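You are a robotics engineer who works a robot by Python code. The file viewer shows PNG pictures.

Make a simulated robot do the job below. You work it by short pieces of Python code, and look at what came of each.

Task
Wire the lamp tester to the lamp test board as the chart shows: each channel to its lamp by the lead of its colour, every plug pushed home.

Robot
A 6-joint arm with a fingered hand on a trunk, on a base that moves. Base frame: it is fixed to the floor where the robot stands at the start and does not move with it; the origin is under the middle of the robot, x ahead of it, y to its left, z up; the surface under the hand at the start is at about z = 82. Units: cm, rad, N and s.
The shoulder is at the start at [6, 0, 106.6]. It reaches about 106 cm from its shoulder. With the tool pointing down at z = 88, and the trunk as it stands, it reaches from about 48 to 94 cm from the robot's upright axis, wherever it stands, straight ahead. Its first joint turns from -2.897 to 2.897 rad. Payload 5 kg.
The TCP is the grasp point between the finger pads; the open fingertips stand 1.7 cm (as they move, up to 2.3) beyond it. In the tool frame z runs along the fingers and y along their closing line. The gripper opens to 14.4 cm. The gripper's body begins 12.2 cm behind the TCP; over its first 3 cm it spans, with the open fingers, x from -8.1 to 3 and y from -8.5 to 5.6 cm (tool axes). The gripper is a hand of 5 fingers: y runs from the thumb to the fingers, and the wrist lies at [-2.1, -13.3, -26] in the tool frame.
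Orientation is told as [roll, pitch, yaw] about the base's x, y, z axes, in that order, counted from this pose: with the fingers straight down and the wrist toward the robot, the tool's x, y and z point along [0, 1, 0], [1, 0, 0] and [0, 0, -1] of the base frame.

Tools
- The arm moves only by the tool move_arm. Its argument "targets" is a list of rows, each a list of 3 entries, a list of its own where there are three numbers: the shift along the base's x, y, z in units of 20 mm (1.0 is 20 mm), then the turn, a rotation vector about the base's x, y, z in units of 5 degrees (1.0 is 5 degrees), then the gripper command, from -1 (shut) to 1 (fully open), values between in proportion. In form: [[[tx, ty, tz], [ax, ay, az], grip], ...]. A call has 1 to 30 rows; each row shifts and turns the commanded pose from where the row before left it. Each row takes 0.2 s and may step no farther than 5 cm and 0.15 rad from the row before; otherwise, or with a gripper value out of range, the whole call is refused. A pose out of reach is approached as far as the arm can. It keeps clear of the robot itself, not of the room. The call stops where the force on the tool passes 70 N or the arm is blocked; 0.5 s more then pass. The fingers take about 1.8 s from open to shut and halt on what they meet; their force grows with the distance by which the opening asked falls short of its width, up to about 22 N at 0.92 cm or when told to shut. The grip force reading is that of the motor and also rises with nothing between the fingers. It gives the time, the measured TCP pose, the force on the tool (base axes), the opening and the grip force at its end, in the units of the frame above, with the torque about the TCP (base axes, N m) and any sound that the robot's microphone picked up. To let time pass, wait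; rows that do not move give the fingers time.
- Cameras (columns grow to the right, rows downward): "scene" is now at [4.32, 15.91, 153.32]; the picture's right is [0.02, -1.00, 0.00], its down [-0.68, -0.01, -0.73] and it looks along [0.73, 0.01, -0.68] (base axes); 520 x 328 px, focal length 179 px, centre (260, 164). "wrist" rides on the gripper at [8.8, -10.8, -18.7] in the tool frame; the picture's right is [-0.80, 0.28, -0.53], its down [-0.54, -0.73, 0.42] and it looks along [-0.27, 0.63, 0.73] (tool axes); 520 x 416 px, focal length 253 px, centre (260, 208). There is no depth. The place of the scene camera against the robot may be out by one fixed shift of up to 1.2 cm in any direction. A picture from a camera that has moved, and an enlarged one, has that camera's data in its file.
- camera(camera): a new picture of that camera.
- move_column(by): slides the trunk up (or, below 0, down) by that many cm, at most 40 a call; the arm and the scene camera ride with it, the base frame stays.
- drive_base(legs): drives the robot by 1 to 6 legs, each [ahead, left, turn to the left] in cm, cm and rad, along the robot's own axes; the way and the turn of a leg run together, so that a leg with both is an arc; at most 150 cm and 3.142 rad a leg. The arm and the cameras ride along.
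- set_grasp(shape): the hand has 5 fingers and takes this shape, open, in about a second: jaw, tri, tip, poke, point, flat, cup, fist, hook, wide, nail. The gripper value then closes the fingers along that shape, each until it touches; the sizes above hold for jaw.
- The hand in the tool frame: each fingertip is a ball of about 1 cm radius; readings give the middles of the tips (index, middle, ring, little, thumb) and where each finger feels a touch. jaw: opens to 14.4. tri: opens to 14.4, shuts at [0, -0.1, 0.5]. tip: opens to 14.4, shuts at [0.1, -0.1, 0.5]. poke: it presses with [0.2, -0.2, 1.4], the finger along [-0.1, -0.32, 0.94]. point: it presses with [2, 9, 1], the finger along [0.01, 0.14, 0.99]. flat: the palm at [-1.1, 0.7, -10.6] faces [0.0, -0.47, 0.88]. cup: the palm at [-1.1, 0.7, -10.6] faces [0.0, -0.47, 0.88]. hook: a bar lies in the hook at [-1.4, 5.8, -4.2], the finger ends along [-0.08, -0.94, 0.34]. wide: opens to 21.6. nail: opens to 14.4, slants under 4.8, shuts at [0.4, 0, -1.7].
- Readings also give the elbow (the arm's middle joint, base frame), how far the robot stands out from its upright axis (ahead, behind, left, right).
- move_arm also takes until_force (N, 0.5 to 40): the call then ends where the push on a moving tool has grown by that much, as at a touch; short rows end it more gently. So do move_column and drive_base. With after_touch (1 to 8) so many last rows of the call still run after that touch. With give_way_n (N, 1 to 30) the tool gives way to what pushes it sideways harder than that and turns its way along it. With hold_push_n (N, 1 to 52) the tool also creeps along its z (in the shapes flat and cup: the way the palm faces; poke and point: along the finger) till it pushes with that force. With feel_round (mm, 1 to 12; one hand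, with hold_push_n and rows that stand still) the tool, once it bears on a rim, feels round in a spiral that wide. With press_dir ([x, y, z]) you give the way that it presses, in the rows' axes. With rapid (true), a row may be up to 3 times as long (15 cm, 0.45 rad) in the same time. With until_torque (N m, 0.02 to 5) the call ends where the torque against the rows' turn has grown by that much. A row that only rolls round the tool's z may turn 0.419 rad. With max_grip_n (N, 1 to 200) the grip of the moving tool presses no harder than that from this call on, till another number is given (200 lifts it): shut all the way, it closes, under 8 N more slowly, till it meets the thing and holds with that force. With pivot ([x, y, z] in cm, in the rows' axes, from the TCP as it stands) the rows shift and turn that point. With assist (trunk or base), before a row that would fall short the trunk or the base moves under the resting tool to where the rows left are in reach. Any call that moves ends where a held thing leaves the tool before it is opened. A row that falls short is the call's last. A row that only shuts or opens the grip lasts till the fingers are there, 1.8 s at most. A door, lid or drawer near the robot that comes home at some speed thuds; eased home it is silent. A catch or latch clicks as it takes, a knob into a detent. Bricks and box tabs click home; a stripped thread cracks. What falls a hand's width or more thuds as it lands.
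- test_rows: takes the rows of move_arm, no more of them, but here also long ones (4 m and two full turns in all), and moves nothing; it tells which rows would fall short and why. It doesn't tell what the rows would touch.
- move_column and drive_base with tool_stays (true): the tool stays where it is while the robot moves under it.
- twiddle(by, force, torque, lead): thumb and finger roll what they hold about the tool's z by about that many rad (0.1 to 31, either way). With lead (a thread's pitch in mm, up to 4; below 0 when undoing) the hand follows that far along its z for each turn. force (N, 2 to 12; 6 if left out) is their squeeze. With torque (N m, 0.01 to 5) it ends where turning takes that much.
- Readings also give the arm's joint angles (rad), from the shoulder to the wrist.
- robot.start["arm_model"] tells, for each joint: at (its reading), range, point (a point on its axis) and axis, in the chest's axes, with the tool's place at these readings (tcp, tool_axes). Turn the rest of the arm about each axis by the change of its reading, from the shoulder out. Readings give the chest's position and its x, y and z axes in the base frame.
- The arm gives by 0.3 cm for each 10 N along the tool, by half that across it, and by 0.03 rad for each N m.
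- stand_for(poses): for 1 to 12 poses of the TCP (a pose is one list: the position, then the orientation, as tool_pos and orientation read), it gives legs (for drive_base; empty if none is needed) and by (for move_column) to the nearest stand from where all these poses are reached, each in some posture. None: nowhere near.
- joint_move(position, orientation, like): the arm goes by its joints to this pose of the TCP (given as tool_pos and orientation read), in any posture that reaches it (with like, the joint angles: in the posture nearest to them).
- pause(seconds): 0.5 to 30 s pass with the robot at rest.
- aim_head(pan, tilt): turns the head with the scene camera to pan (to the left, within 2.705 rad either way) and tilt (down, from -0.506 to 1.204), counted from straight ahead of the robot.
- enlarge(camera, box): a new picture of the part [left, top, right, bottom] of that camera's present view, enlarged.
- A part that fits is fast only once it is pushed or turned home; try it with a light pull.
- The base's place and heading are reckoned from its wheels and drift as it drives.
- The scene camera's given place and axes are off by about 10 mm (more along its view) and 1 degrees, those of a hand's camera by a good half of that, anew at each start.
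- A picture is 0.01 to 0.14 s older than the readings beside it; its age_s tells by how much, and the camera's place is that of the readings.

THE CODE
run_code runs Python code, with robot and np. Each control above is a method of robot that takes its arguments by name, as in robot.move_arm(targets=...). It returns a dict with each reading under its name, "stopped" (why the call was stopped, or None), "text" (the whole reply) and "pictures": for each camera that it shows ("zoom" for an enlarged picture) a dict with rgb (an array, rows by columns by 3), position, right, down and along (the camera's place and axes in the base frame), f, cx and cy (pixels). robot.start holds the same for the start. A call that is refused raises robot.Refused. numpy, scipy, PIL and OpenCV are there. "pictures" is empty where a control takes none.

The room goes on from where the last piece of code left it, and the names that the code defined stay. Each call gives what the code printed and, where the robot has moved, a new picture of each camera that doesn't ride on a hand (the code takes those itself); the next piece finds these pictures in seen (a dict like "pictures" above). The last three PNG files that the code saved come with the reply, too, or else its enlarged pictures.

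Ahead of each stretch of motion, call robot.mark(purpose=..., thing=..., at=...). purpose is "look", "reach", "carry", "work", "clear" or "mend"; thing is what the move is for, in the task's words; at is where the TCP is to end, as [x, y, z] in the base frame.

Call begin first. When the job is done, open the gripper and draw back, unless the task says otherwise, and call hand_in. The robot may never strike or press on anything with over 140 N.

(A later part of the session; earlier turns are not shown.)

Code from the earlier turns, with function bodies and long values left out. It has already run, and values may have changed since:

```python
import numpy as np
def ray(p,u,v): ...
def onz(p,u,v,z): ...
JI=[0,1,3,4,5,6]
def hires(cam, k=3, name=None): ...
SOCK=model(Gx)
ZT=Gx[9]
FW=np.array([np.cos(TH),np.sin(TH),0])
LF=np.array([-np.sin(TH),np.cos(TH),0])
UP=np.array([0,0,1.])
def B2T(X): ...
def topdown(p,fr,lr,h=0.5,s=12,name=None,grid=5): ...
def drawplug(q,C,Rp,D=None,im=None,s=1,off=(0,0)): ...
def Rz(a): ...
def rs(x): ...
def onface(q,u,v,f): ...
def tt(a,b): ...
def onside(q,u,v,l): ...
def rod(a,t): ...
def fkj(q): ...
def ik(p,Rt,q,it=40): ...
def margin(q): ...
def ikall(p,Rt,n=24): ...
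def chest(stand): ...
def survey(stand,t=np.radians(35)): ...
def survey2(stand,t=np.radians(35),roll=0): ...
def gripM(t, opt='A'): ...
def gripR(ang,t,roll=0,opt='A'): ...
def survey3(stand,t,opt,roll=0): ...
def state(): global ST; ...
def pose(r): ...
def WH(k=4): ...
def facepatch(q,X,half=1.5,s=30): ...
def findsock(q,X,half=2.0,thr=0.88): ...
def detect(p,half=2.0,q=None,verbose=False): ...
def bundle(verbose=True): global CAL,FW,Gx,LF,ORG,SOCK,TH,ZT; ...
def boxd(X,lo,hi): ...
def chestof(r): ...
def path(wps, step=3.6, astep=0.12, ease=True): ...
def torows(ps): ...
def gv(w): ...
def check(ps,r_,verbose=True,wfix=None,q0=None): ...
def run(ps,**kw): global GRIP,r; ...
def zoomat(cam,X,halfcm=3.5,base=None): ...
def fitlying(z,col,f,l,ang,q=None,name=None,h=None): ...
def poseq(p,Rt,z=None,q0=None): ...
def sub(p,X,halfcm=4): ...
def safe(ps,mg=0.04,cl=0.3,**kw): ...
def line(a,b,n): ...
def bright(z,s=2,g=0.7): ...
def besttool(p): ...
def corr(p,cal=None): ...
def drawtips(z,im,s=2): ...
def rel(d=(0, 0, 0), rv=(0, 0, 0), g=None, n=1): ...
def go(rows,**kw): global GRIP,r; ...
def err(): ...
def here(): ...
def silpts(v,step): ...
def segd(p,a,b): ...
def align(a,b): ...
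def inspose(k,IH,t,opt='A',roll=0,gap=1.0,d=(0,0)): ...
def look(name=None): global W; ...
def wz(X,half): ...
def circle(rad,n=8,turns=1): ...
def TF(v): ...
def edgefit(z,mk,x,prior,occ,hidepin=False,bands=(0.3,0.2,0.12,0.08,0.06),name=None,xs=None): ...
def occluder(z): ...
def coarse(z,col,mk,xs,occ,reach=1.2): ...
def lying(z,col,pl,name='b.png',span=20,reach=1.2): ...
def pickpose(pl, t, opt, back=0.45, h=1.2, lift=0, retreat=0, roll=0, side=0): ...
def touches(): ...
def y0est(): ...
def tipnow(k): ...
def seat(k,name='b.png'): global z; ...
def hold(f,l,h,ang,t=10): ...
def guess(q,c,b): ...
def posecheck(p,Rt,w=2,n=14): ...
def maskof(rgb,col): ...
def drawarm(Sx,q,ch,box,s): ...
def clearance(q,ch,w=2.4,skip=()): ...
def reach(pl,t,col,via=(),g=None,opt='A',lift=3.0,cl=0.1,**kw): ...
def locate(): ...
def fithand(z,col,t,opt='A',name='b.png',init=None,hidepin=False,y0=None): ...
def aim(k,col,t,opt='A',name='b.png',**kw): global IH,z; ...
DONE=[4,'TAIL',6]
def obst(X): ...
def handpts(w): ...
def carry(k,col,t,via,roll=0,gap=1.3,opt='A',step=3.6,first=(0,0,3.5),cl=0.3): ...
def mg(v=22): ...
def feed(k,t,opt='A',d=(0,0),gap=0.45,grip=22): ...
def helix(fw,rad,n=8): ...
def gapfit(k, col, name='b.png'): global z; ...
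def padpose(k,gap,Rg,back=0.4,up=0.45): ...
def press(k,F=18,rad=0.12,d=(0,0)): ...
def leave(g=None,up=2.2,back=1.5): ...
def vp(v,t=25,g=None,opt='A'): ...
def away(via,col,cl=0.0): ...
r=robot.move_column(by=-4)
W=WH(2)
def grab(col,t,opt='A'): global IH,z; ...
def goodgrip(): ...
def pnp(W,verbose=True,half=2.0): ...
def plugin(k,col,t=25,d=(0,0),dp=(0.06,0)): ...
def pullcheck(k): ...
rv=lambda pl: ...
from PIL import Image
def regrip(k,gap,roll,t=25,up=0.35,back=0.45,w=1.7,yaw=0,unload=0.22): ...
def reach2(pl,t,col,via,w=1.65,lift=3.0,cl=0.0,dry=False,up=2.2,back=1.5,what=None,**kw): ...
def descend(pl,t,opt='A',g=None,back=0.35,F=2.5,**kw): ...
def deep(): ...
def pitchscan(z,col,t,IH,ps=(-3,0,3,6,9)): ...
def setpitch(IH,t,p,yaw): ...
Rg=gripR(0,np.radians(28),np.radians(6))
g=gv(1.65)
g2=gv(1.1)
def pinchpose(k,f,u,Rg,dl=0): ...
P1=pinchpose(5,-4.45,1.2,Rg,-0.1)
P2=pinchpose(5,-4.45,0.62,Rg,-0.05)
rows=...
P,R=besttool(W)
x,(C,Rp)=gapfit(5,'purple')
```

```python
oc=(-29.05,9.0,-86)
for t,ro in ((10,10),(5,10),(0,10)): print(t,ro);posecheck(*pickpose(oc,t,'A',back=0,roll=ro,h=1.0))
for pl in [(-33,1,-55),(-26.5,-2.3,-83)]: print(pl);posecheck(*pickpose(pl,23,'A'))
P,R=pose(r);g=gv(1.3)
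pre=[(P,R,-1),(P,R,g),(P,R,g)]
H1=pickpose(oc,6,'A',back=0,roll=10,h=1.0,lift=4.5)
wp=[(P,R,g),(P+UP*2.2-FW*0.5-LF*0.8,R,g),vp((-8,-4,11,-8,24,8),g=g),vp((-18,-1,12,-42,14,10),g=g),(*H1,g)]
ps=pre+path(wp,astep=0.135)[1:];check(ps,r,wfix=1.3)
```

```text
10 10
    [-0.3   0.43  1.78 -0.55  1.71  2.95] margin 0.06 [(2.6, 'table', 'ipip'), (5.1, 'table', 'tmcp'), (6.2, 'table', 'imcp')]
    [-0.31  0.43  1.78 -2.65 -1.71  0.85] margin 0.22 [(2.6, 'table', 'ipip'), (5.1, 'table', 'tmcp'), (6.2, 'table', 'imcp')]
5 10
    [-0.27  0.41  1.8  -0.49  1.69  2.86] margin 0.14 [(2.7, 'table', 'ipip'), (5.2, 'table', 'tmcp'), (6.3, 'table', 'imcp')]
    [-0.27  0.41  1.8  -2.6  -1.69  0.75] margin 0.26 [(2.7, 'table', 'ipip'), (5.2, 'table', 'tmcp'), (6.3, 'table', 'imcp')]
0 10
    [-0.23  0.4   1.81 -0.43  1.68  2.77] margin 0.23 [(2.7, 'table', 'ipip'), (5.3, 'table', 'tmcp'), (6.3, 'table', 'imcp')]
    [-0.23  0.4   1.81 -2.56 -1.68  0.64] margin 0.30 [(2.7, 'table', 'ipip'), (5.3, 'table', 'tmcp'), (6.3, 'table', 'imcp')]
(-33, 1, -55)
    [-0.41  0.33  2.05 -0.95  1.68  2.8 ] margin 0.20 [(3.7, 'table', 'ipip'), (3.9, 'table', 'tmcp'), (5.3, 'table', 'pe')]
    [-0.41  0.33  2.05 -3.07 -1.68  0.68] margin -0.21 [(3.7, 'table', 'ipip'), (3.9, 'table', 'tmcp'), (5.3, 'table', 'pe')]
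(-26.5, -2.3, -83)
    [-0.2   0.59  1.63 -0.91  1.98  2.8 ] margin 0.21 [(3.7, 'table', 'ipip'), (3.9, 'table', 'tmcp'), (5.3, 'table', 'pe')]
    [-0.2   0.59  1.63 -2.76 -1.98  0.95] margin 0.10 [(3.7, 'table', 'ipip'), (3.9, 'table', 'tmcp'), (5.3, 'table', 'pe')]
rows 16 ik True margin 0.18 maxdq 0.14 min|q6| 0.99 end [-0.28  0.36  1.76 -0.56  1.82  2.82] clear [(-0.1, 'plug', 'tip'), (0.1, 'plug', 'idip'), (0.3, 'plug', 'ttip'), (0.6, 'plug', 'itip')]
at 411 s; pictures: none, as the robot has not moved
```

```python
g=gv(1.05);g2=gv(1.3)
pre=[(P,R,-1),(P,R,g),(P,R,g)]
wp=[(P,R,g),(P+UP*2.2-FW*0.5-LF*0.6,R,g),vp((-8,-4,11,-8,24,8),g=g2),vp((-18,-1,12,-42,14,10),g=g2),(*H1,g2)]
ps=pre+path(wp,astep=0.135)[1:];safe(ps,wfix=1.05,cl=-0.15)
robot.mark(purpose='reach',thing='front strand of the orange lead',at=pickpose(oc,6,'A',back=0,roll=10,h=1.0)[0].tolist())
run(ps);look('a.png');topdown(W,(-40,-16),(-8,22),s=40,name='td.png')
S=hires('scene',6);topdown(S,(-50,8),(-45,45),s=14,name='s.png')
```

```text
rows 16 ik True margin 0.18 maxdq 0.14 min|q6| 0.99 end [-0.28  0.36  1.76 -0.56  1.82  2.82] clear [(-0.1, 'plug', 'tip'), (0.2, 'plug', 'idip'), (0.2, 'plug', 'ttip'), (0.4, 'plug', 'itip')]
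t 415.2 pos [62.57, 32.11, 85.99] ori [0.107, 0.178, -2.914] F [-0.2, 0.6, -0.2] T [-0.03, -0.01, 0.01] w 1.35 gf 0.2 stop None
  table frame [-28.79   9.34   3.86] miss [0.01 0.1  0.06] [-1. -4. 10.] q [-0.278, 0.354, 0.0, 1.759, -0.562, 1.82, 2.82]
pnp: no sockets
at 415 s; pictures: scene, a.png, td.png, s.png
```

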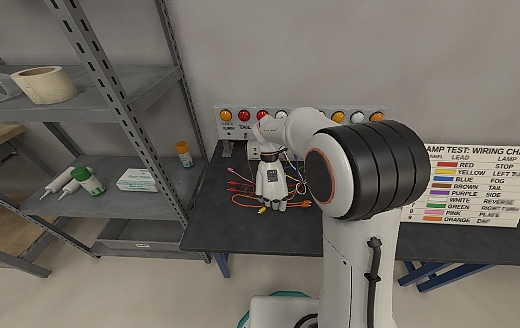

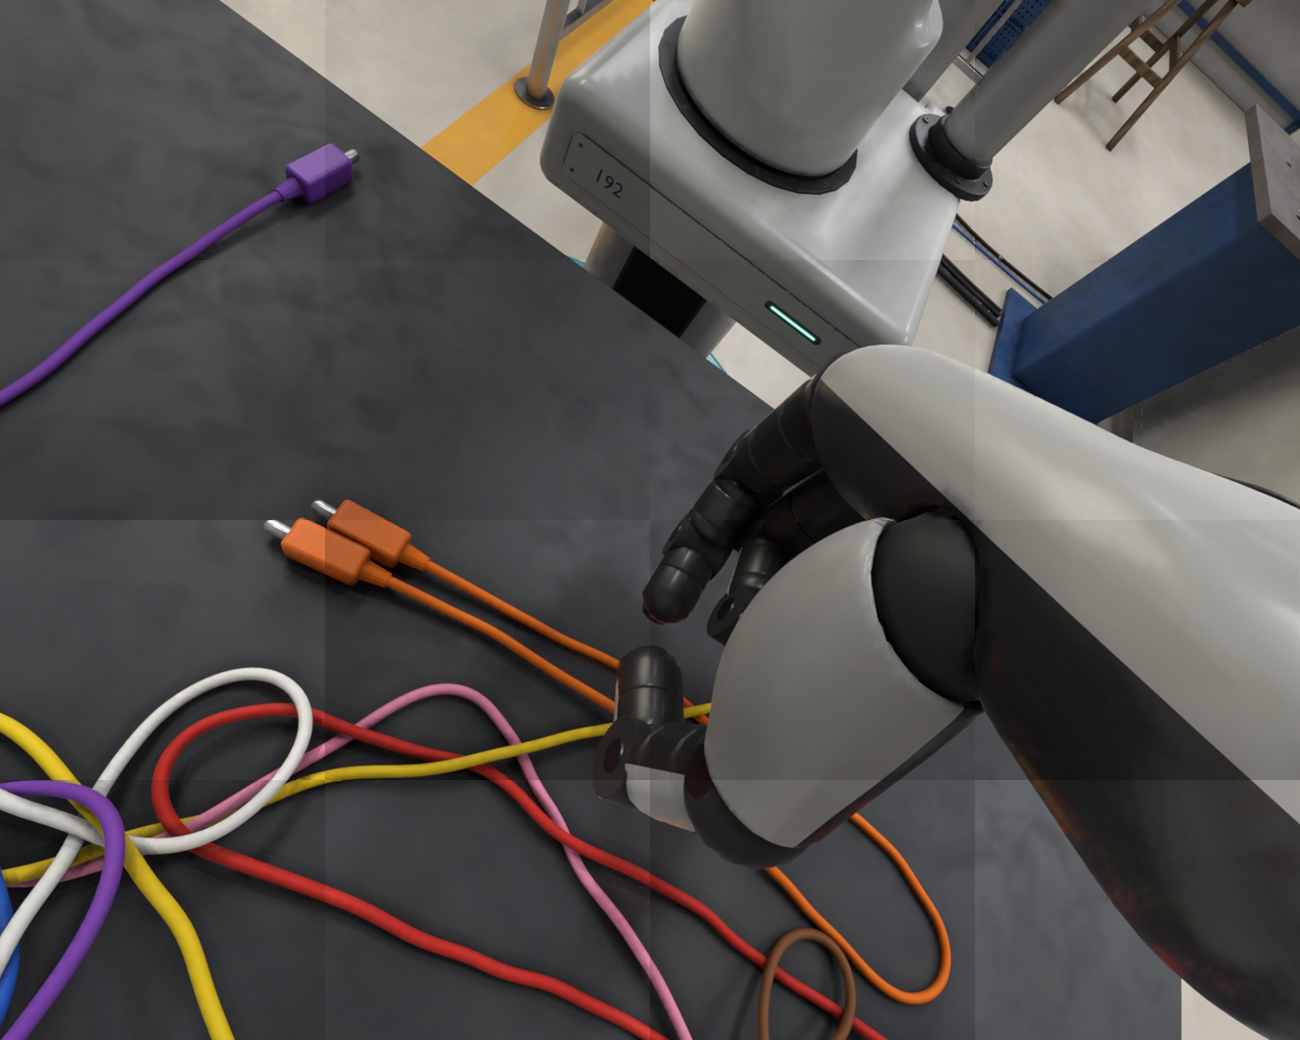

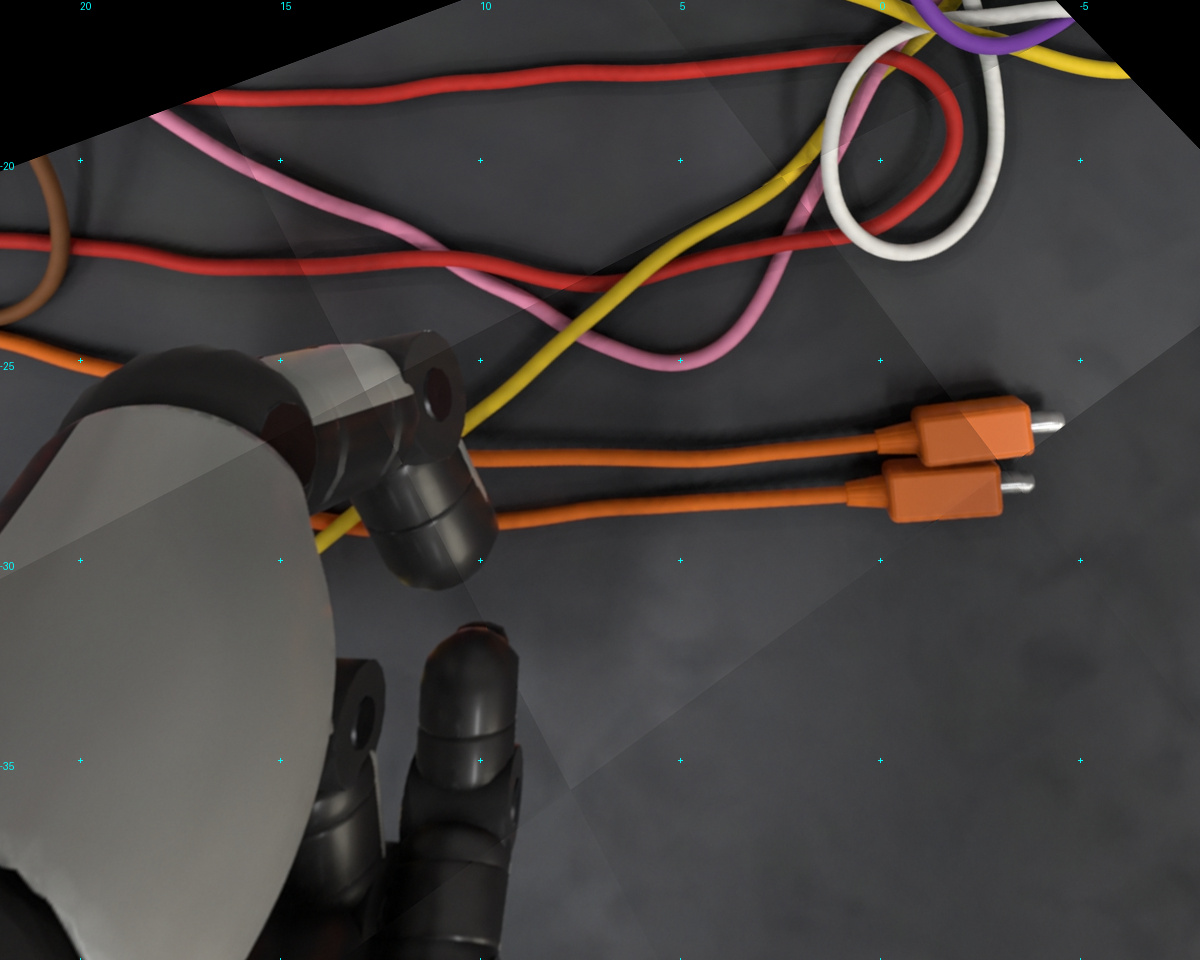

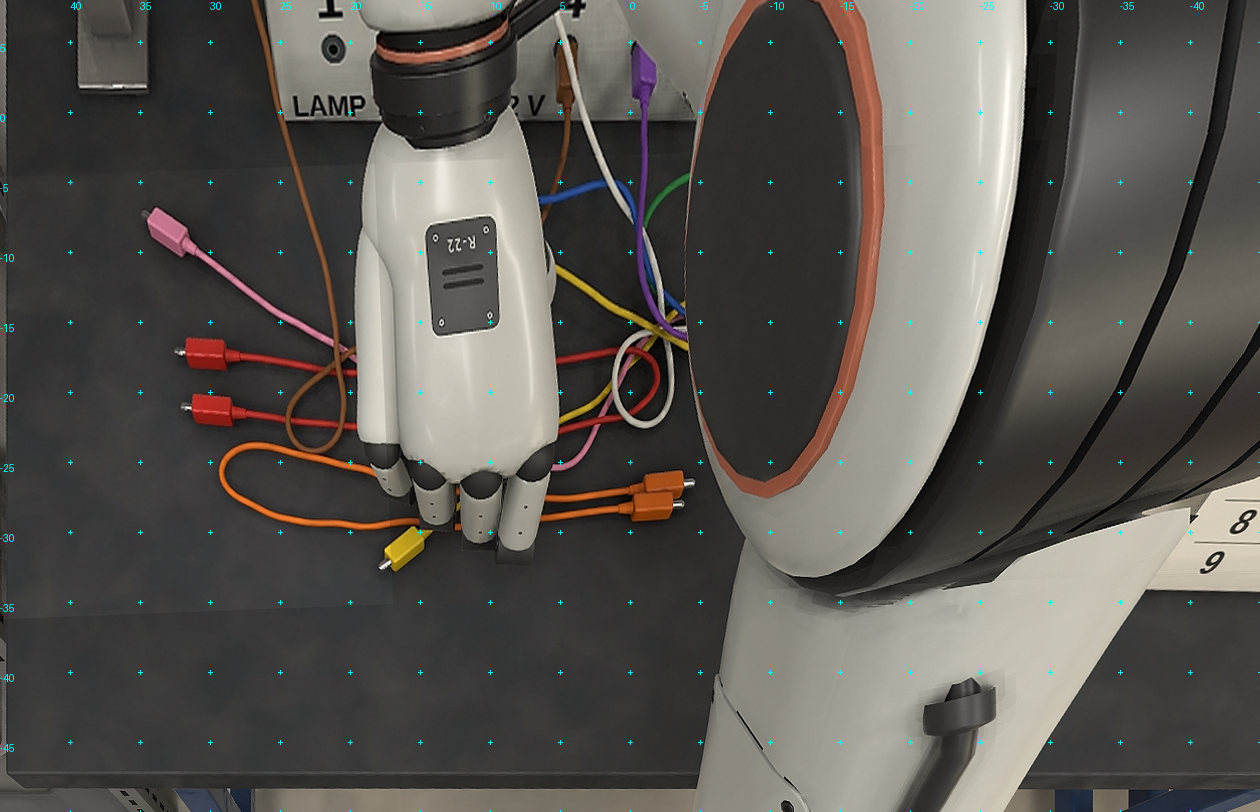

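```python
oc=(-29.05,8.7,-85);g=gv(1.3)
descend(oc,6,g=g,back=0,h=1.0,roll=11,F=4)
go(rel(g=-1,n=3),max_grip_n=mg(15));print(touches())
z=zoomat('wrist',pose(r)[0],4);bright(z,1.5).save('b.png')
```

```text
rows 10 ik True margin 0.12 maxdq 0.06 min|q6| 1.65 end [-0.27  0.41  1.82 -0.49  1.65  2.88] clear [(-0.3, 'table', 'idip'), (1.8, 'table', 'mpip'), (1.9, 'table', 'ipip'), (1.9, 'table', 'mdip')]
t 418.2 pos [62.44, 31.72, 81.68] ori [0.098, 0.183, -2.917] F [-0.2, 0.2, 2.8] T [-0.01, 0.06, -0.01] w 1.22 gf 0.1 stop stopped in row 8: the force on the tool changed by as much as was asked; the commanded pose now lies on the row's line, as far along as the tool got
  table frame [-28.98   8.97  -0.45] miss [-0.19 -0.    0.89] [ 4. 10. -9.] q [-0.267, 0.401, 0.0, 1.806, -0.501, 1.686, 2.866]
  pinch [-29.22   8.72   1.24] touches [(0, array([-31.2 ,   8.04,  -0.14]))] [0.37, 1.57, -1.61] [0.34, -1.68, -1.78]
t 419.8 pos [62.46, 31.74, 81.63] ori [0.098, 0.184, -2.917] F [0.5, 0.4, 2.4] T [0.01, 0.0, 0.03] w 0.01 gf 15.7 stop None
  pinch [-29.2    8.74   1.19] tips [0.82, 0.51, -1.44] [0.46, -0.86, -1.63] touch None ['mean force: [-0.05, -0.11, 1.17]']
[]
at 420 s; pictures: scene, b.png
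```

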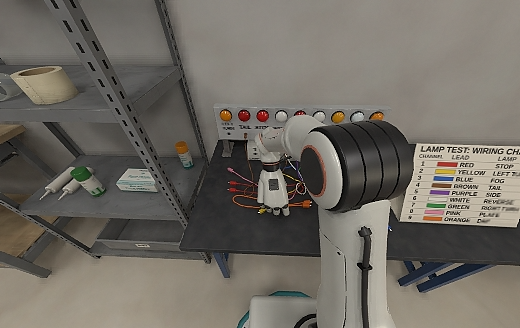

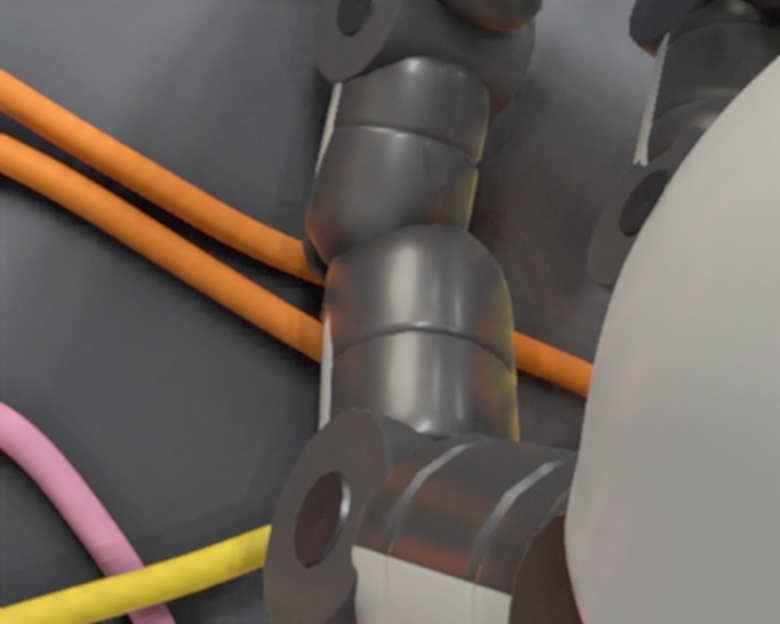

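```python
robot.mark(purpose='carry',thing='front strand of the orange lead, out from under the yellow plug',at=hold(-38,8,2,-80,6)[0].tolist())
go(rel((-0.3,0,0.8),n=1)+rel((-0.5,0,1.2),n=1)+rel((-0.4,0,0.8),n=1))
look('a.png');z=zoomat('wrist',pose(r)[0],4);bright(z,1.5).save('b.png')
```

```text
t 421.1 pos [61.31, 31.47, 84.33] ori [0.097, 0.185, -2.918] F [0.0, -0.4, 0.0] T [-0.04, 0.0, 0.04] w 0.01 gf 15.0 stop None
  pinch [-30.38   8.64   3.89] tips [0.43, 0.75, -1.47] [0.35, -0.65, -1.79] touch None []
pnp: no sockets
at 427 s; pictures: scene, a.png, b.png
```

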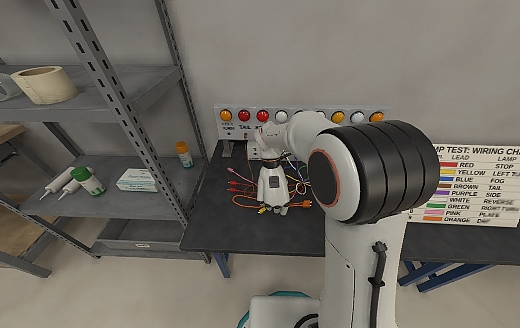

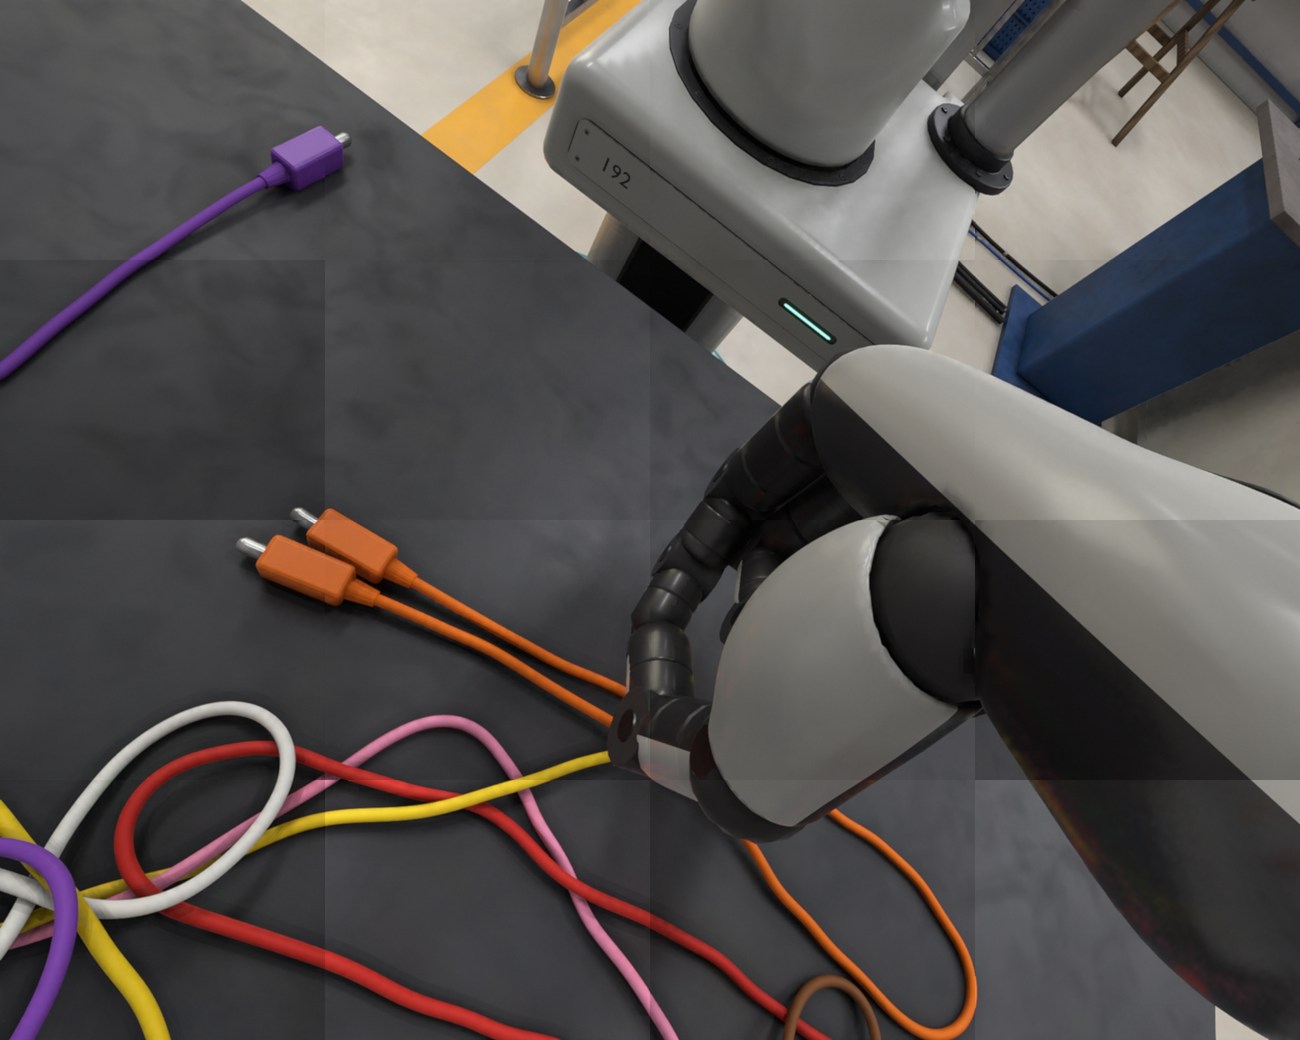

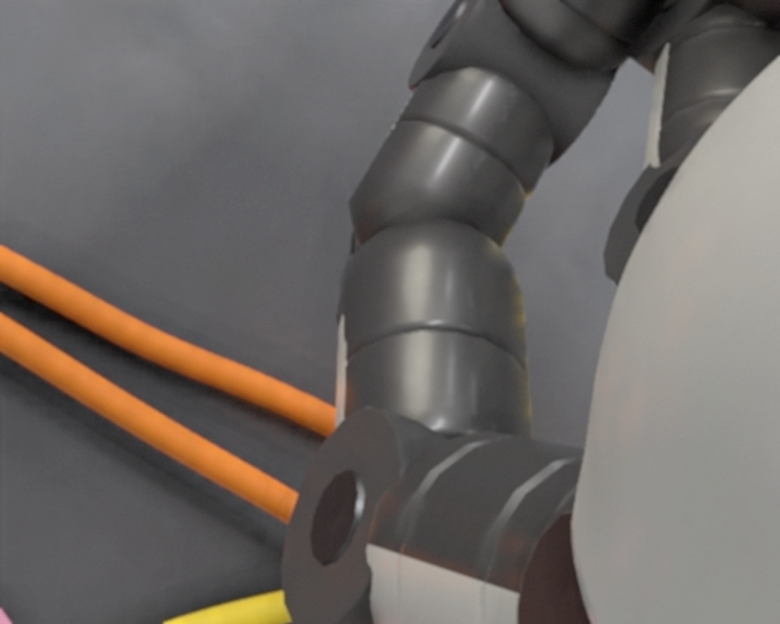

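```python
o,Rc=chestof(r);q0=np.array(r['joint angles'],float)
for l_,a in ((21,-88),(21,-75),(23,-95),(23,-80)):
  for t,ro in ((5,0),(0,0),(0,2),(-5,0)):
    Pp,Rp=pickpose((-29,l_,a),t,'A',roll=ro,back=0,h=0.95)
    q,ok=ik(Rc.T@(Pp-o),Rc.T@Rp,q0);print(l_,a,t,ro,q[JI].round(2),'%.2f'%margin(q))
topdown(W,(-36,-18),(8,34),s=45,name='td.png')
```

```text
21 -88 5 0 [-0.43  0.66  1.47 -0.5   2.02  2.86] 0.14
21 -88 0 0 [-0.4   0.63  1.5  -0.43  1.98  2.81] 0.20
21 -88 0 2 [-0.41  0.6   1.53 -0.41  1.93  2.84] 0.16
21 -88 -5 0 [-0.37  0.61  1.53 -0.36  1.95  2.74] 0.26
21 -75 5 0 [-0.49  0.65  1.47 -0.62  2.05  2.7 ] 0.30
21 -75 0 0 [-0.45  0.64  1.49 -0.56  2.03  2.63] 0.37
21 -75 0 2 [-0.45  0.61  1.52 -0.53  1.97  2.67] 0.33
21 -75 -5 0 [-0.42  0.63  1.5  -0.5   2.01  2.57] 0.44
23 -95 5 0 [-0.43  0.67  1.44 -0.42  2.    2.98] 0.03
23 -95 0 0 [-0.41  0.64  1.48 -0.34  1.95  2.93] 0.07
23 -95 0 2 [-0.41  0.62  1.51 -0.33  1.9   2.96] 0.04
23 -95 -5 0 [-0.37  0.61  1.53 -0.27  1.91  2.87] 0.13
23 -80 5 0 [-0.49  0.68  1.42 -0.57  2.06  2.77] 0.23
23 -80 0 0 [-0.46  0.66  1.45 -0.5   2.03  2.72] 0.28
23 -80 0 2 [-0.47  0.63  1.48 -0.48  1.97  2.75] 0.25
23 -80 -5 0 [-0.43  0.64  1.48 -0.44  2.01  2.65] 0.35
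at 427 s; pictures: td.png
```

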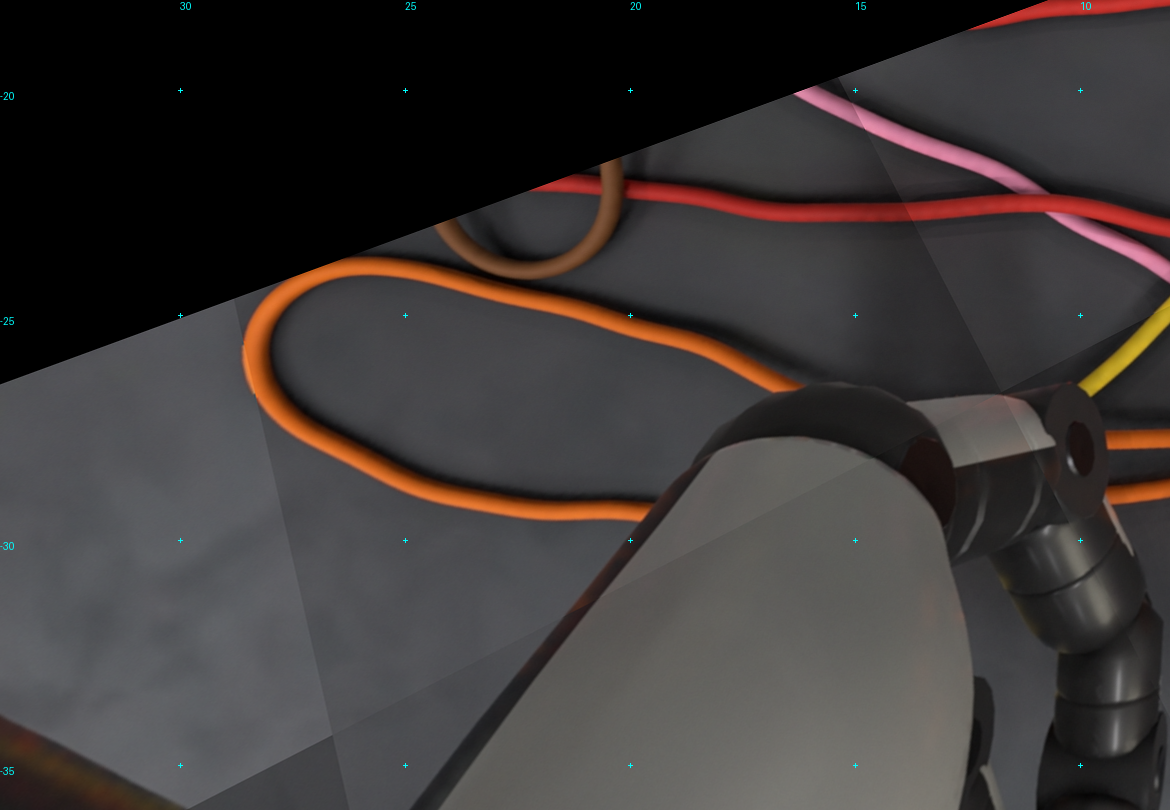

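```python
oc=(-29.35,21.3,-86);g=gv(1.6)
robot.mark(purpose='mend',thing='front strand of the orange lead',at=pickpose(oc,3,'A',back=0,roll=1,h=1.0)[0].tolist())
ps=path([(*pose(r),-1),vp((-29.8,15,4.3,-86,4,5),g=g),(*pickpose(oc,3,'A',back=0,roll=1,h=1.0,lift=2.2),g)]);safe(ps,wfix=1.6)
run(ps,max_grip_n=mg(15))
descend(oc,3,g=g,back=0,h=0.95,roll=1,F=4)
z=zoomat('wrist',pose(r)[0],4);bright(z,1.5).save('a.png')
go(rel(g=-1,n=3),max_grip_n=mg(12));print(touches())
z=zoomat('wrist',pose(r)[0],4);bright(z,1.5).save('b.png')
```

```text
rows 5 ik True margin 0.15 maxdq 0.12 min|q6| 1.74 end [-0.44  0.6   1.49 -0.5   2.04  2.81] clear [(3.3, 'table', 'idip'), (4.9, 'table', 'mdip'), (5.3, 'table', 'mpip'), (5.5, 'table', 'ipip')]
t 428.6 pos [60.32, 44.34, 83.66] ori [0.061, 0.015, -2.924] F [0.5, 0.3, 0.5] T [0.05, 0.01, 0.0] w 1.64 gf 0.1 stop None
  table frame [-29.22  21.77   1.53] miss [0.15 0.18 0.03] [-9.  1.  0.] q [-0.44, 0.602, 0.0, 1.484, -0.513, 2.047, 2.815]
rows 10 ik True margin 0.16 maxdq 0.02 min|q6| 1.96 end [-0.44  0.64  1.51 -0.46  1.96  2.85] clear [(0.4, 'table', 'idip'), (2.0, 'table', 'mdip'), (2.4, 'table', 'mpip'), (2.7, 'table', 'rdip')]
t 431.0 pos [60.18, 44.08, 81.42] ori [0.051, 0.017, -2.923] F [1.2, 0.9, 2.4] T [0.0, 0.05, 0.0] w 1.67 gf 0.1 stop stopped in row 10: the force on the tool changed by as much as was asked; the commanded pose now lies on the row's line, as far along as the tool got
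  table frame [-29.4   21.53  -0.71] miss [ 0.01 -0.08  0.69] [1. 1. 1.] q [-0.433, 0.621, 0.0, 1.511, -0.469, 1.974, 2.834]
  pinch [-29.35  21.22   0.99] touches [(0, array([-30.56,  20.59,  -0.13]))] [0.42, 1.79, -1.53] [0.34, -2.0, -1.74]
t 432.7 pos [60.23, 44.19, 81.46] ori [0.048, 0.018, -2.923] F [0.1, 1.5, 3.2] T [0.0, 0.0, -0.01] w 0.0 gf 12.0 stop None
  pinch [-29.29  21.32   1.03] tips [0.55, 0.62, -1.58] [0.46, -1.06, -1.73] touch [None, None, None, None, [-0.23, -0.14, -0.57]] ['mean force: [-0.25, 0.13, 3.07]']
[(4, array([-29.22,  21.9 ,  -0.11]))]
at 433 s; pictures: scene, a.png, b.png
```

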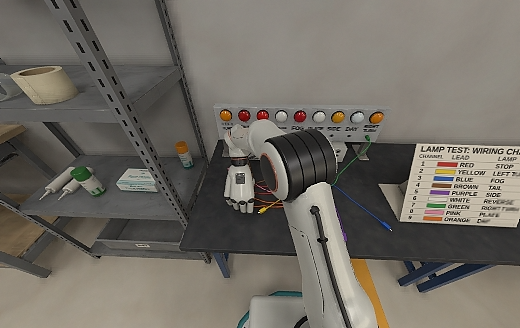

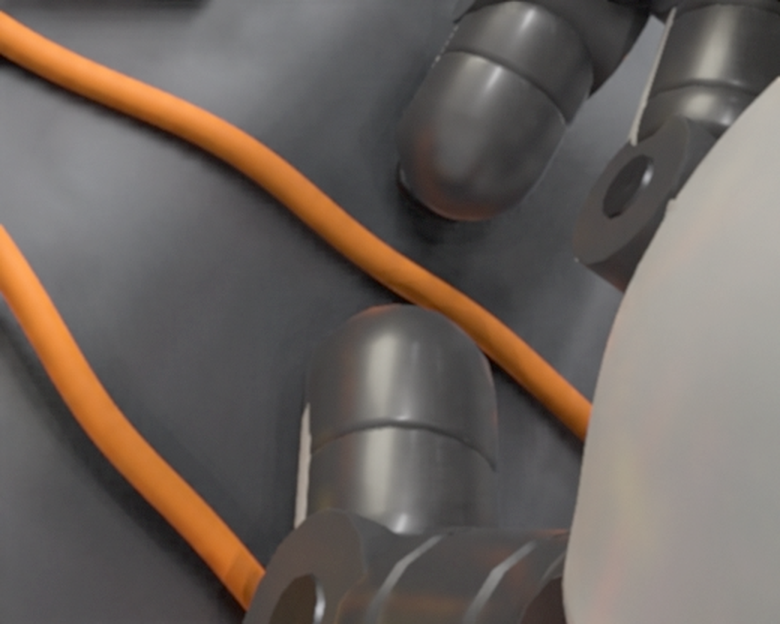

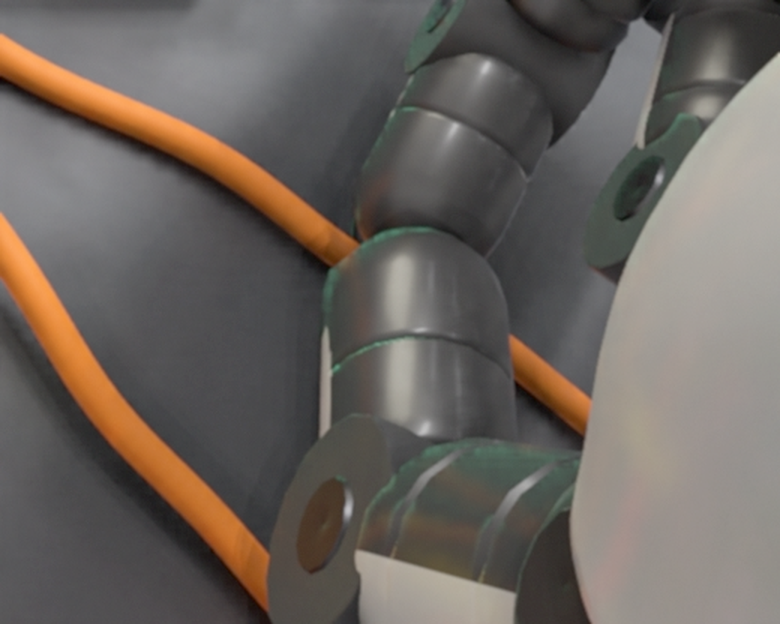

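```python
robot.mark(purpose='carry',thing='front strand of the orange lead, out from under the yellow plug',at=hold(-40,19,2,-80,3)[0].tolist())
ps=path([(*pose(r),-1),hold(-30.3,21.0,3.8,-86,3),hold(-33.5,20.3,6.3,-85,3),hold(-38,19.5,7,-83,3)],step=2.0);safe(ps,wfix=0.5)
run(ps);look('a.png')
S=hires('scene',6);topdown(S,(-50,-10),(-10,40),s=25,name='s.png')
```

```text
rows 7 ik True margin 0.17 maxdq 0.07 min|q6| 1.98 end [-0.49  0.35  1.78 -0.48  2.01  2.82] clear [(1.1, 'table', 'idip'), (2.8, 'table', 'mdip'), (3.1, 'table', 'mpip'), (3.5, 'table', 'rdip')]
t 434.5 pos [51.62, 41.17, 87.54] ori [0.049, 0.007, -2.866] F [0.8, -0.2, 1.0] T [0.06, 0.02, 0.0] w 0.0 gf 11.6 stop None
  table frame [-38.29  19.91   5.41] miss [-0.22  0.08  0.11] [ 5. -6.  6.] q [-0.489, 0.333, 0.0, 1.791, -0.48, 1.998, 2.82]
pnp: no sockets
at 435 s; pictures: scene, a.png, s.png
```

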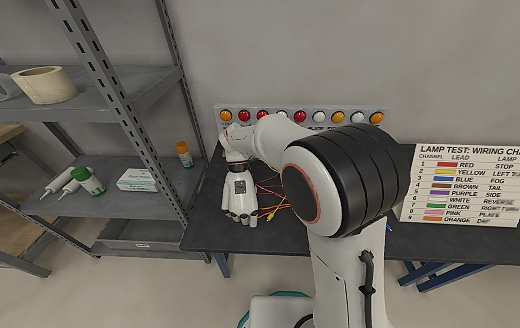

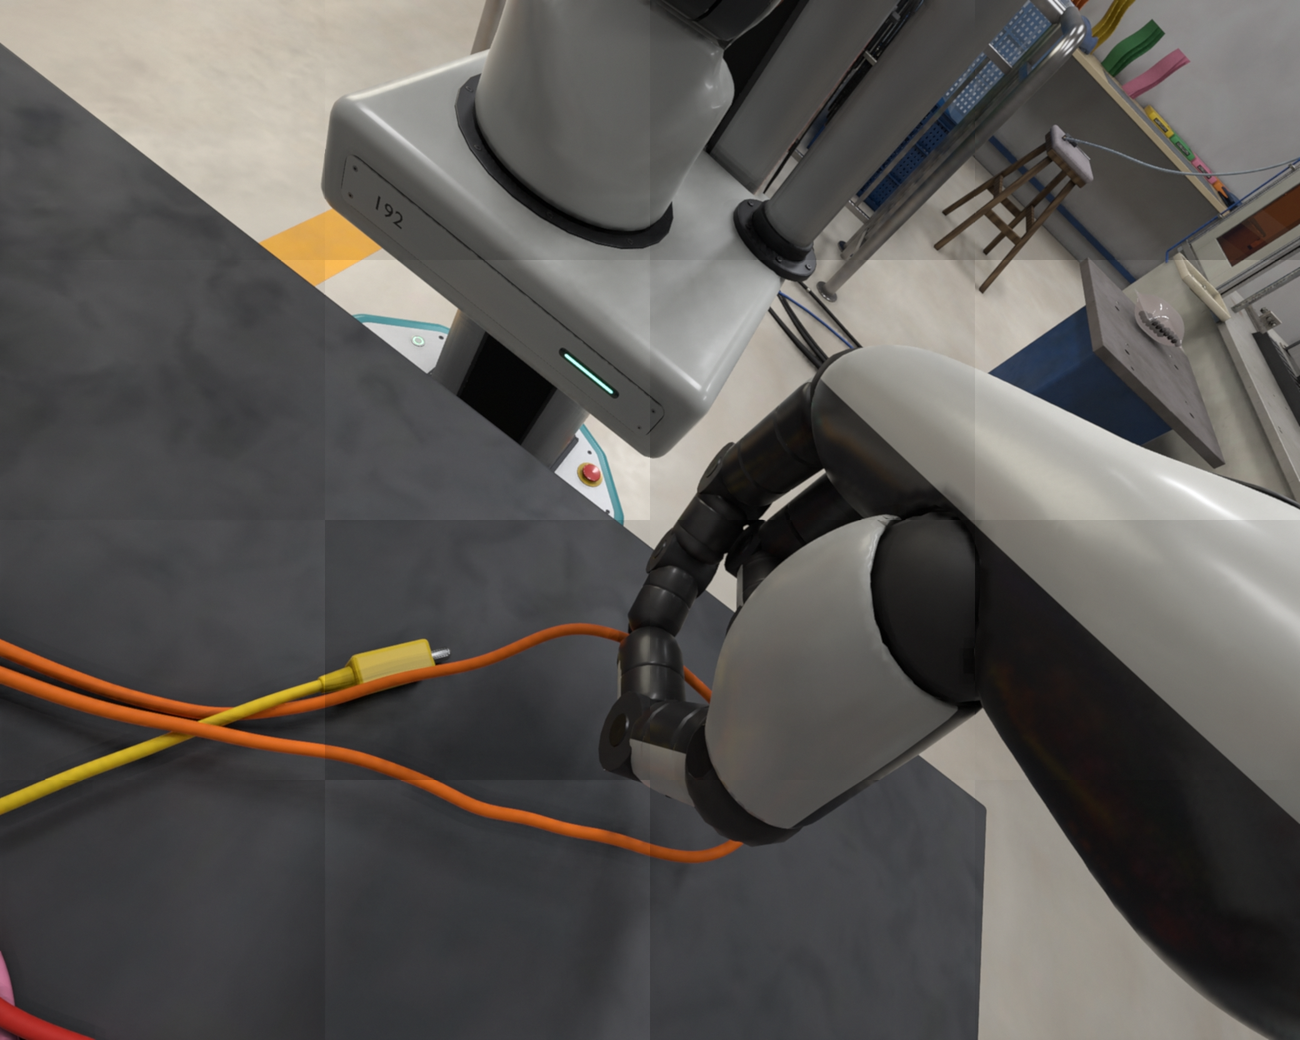

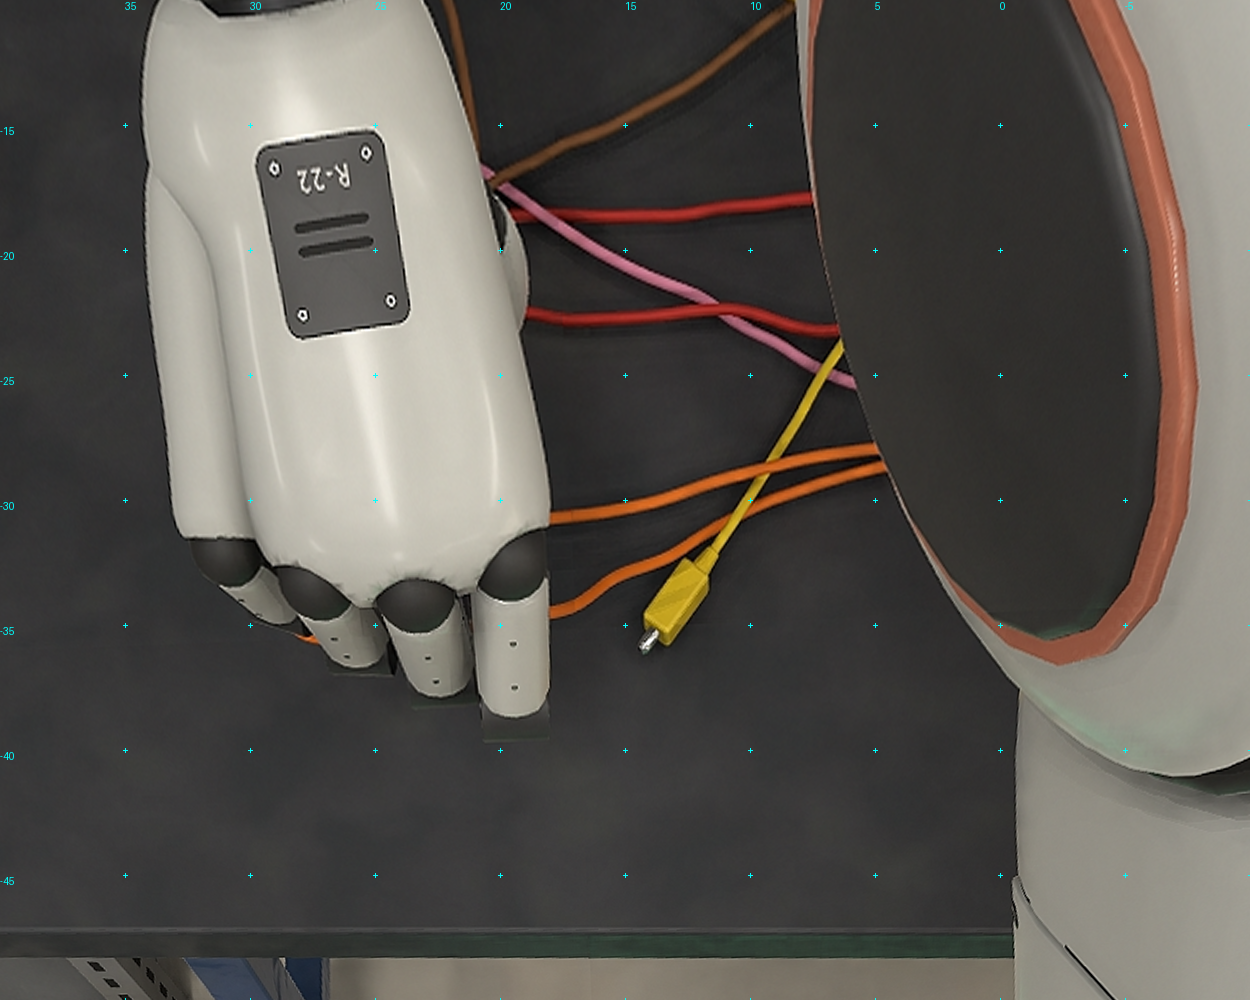

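```python
ps=path([(*pose(r),-1),hold(-39.5,23,13,-75,3),hold(-41,26,20,-66,3)],step=2.2);safe(ps,wfix=0.5)
run(ps);look('a.png')
S=hires('scene',6);Image.fromarray(S['rgb']).crop((1000,700,2100,1600)).save('s.png')
```

```text
rows 8 ik True margin 0.18 maxdq 0.09 min|q6| 2.00 end [-0.7   0.28  1.54 -0.89  2.56  2.43] clear [(7.2, 'table', 'idip'), (8.8, 'table', 'mdip'), (9.2, 'table', 'mpip'), (9.5, 'table', 'rdip')]
t 436.8 pos [47.94, 46.89, 100.21] ori [0.058, 0.002, -2.577] F [0.7, -1.1, 0.5] T [0.01, -0.02, -0.01] w 0.0 gf 12.3 stop None
  table frame [-41.09  26.11  18.08] miss [ 0.1  -0.14 -0.22] [-4. -5. -2.] q [-0.693, 0.271, 0.0, 1.555, -0.881, 2.543, 2.438]
pnp: no sockets
at 437 s; pictures: scene, a.png, s.png
```

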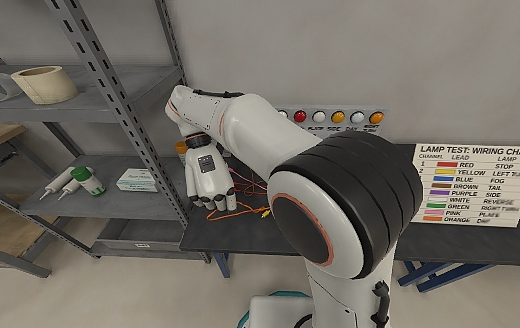

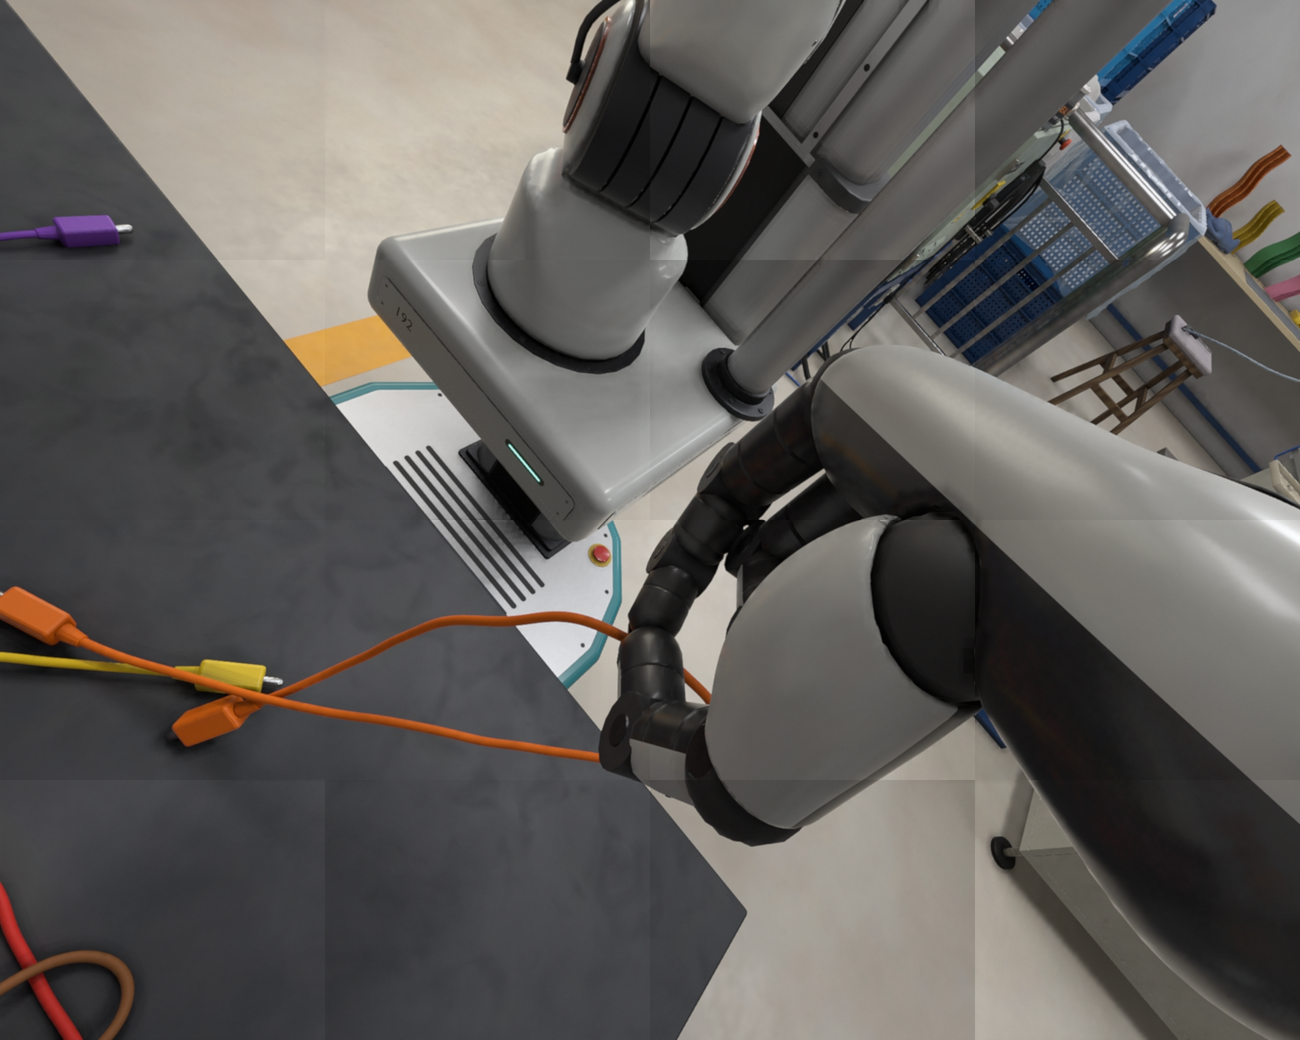

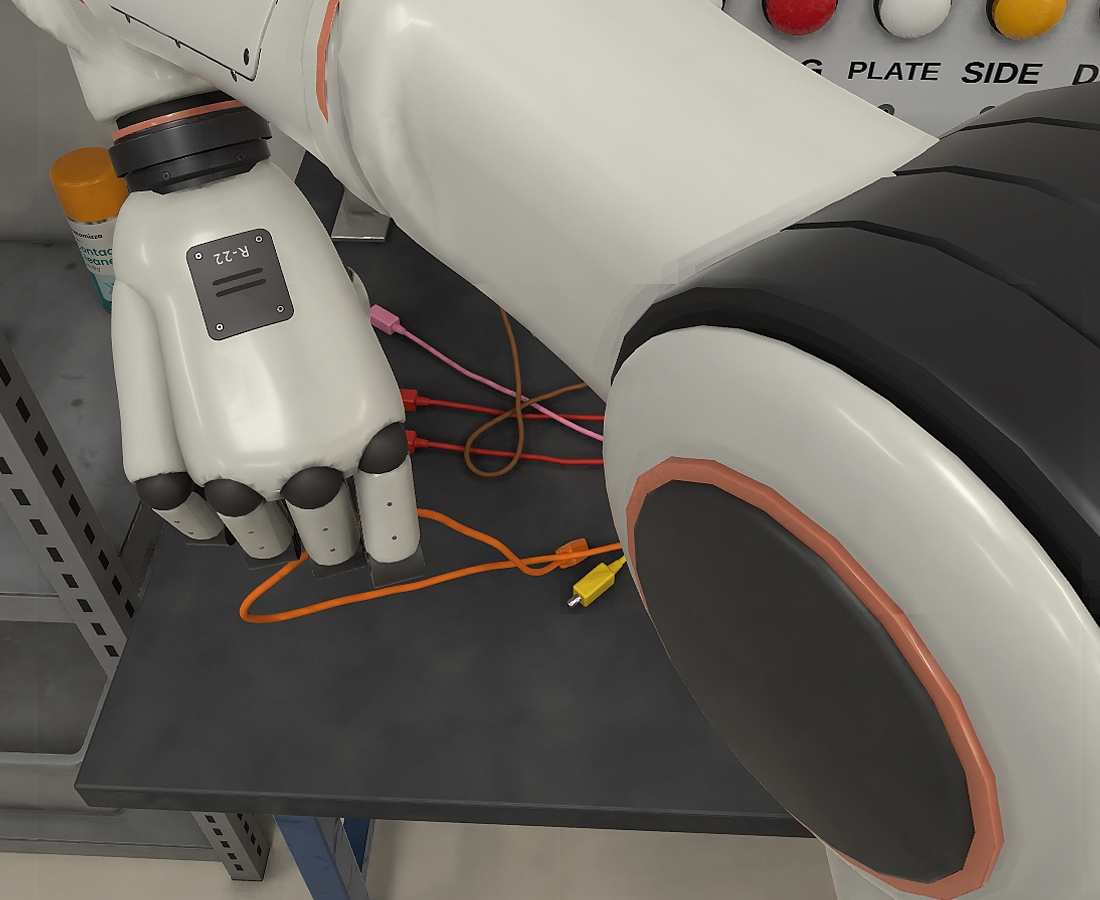

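```python
q=corr(W);k=W['rgb'].shape[1]/1300
def wpt(u,v,h): return B2T(onz(q,u*k,v*k,ZT+h))
print('o1',wpt(35,617,.62),'o1 boot',wpt(85,640,.62),'yel',wpt(232,677,.62),'yel tip',wpt(282,681,.62),'o2 nose',wpt(172,738,.3))
def tri(a,b):
    (o1,d1),(o2,d2)=a,b;t=np.linalg.lstsq(np.c_[d1,-d2],o2-o1,rcond=None)[0];return B2T((o1+d1*t[0]+o2+d2*t[1])/2),np.linalg.norm(o1+d1*t[0]-o2-d2*t[1])
print('o2',tri(ray(q,207*k,722*k),ray(S,1572,1252)),'yel',tri(ray(q,232*k,677*k),ray(S,1594,1285)))
print('o2 cord',tri(ray(q,440*k,622*k),ray(S,1500,1245)))
topdown(W,(-46,-16),(-6,30),s=33,name='td.png')
```

```text
o1 [-28.6    7.68   0.62] o1 boot [-29.5    9.7    0.62] yel [-33.12  14.78   0.62] yel tip [-34.71  16.3    0.62] o2 nose [-29.85  15.73   0.3 ]
o2 (array([-31.37,  15.79,  -0.85]), np.float64(0.11303512361245635)) yel (array([-33.45,  14.25,  -1.67]), np.float64(0.050065935746402446))
o2 cord (array([-38.77,  19.94,  11.15]), np.float64(0.06393983776527902))
at 437 s; pictures: td.png
```

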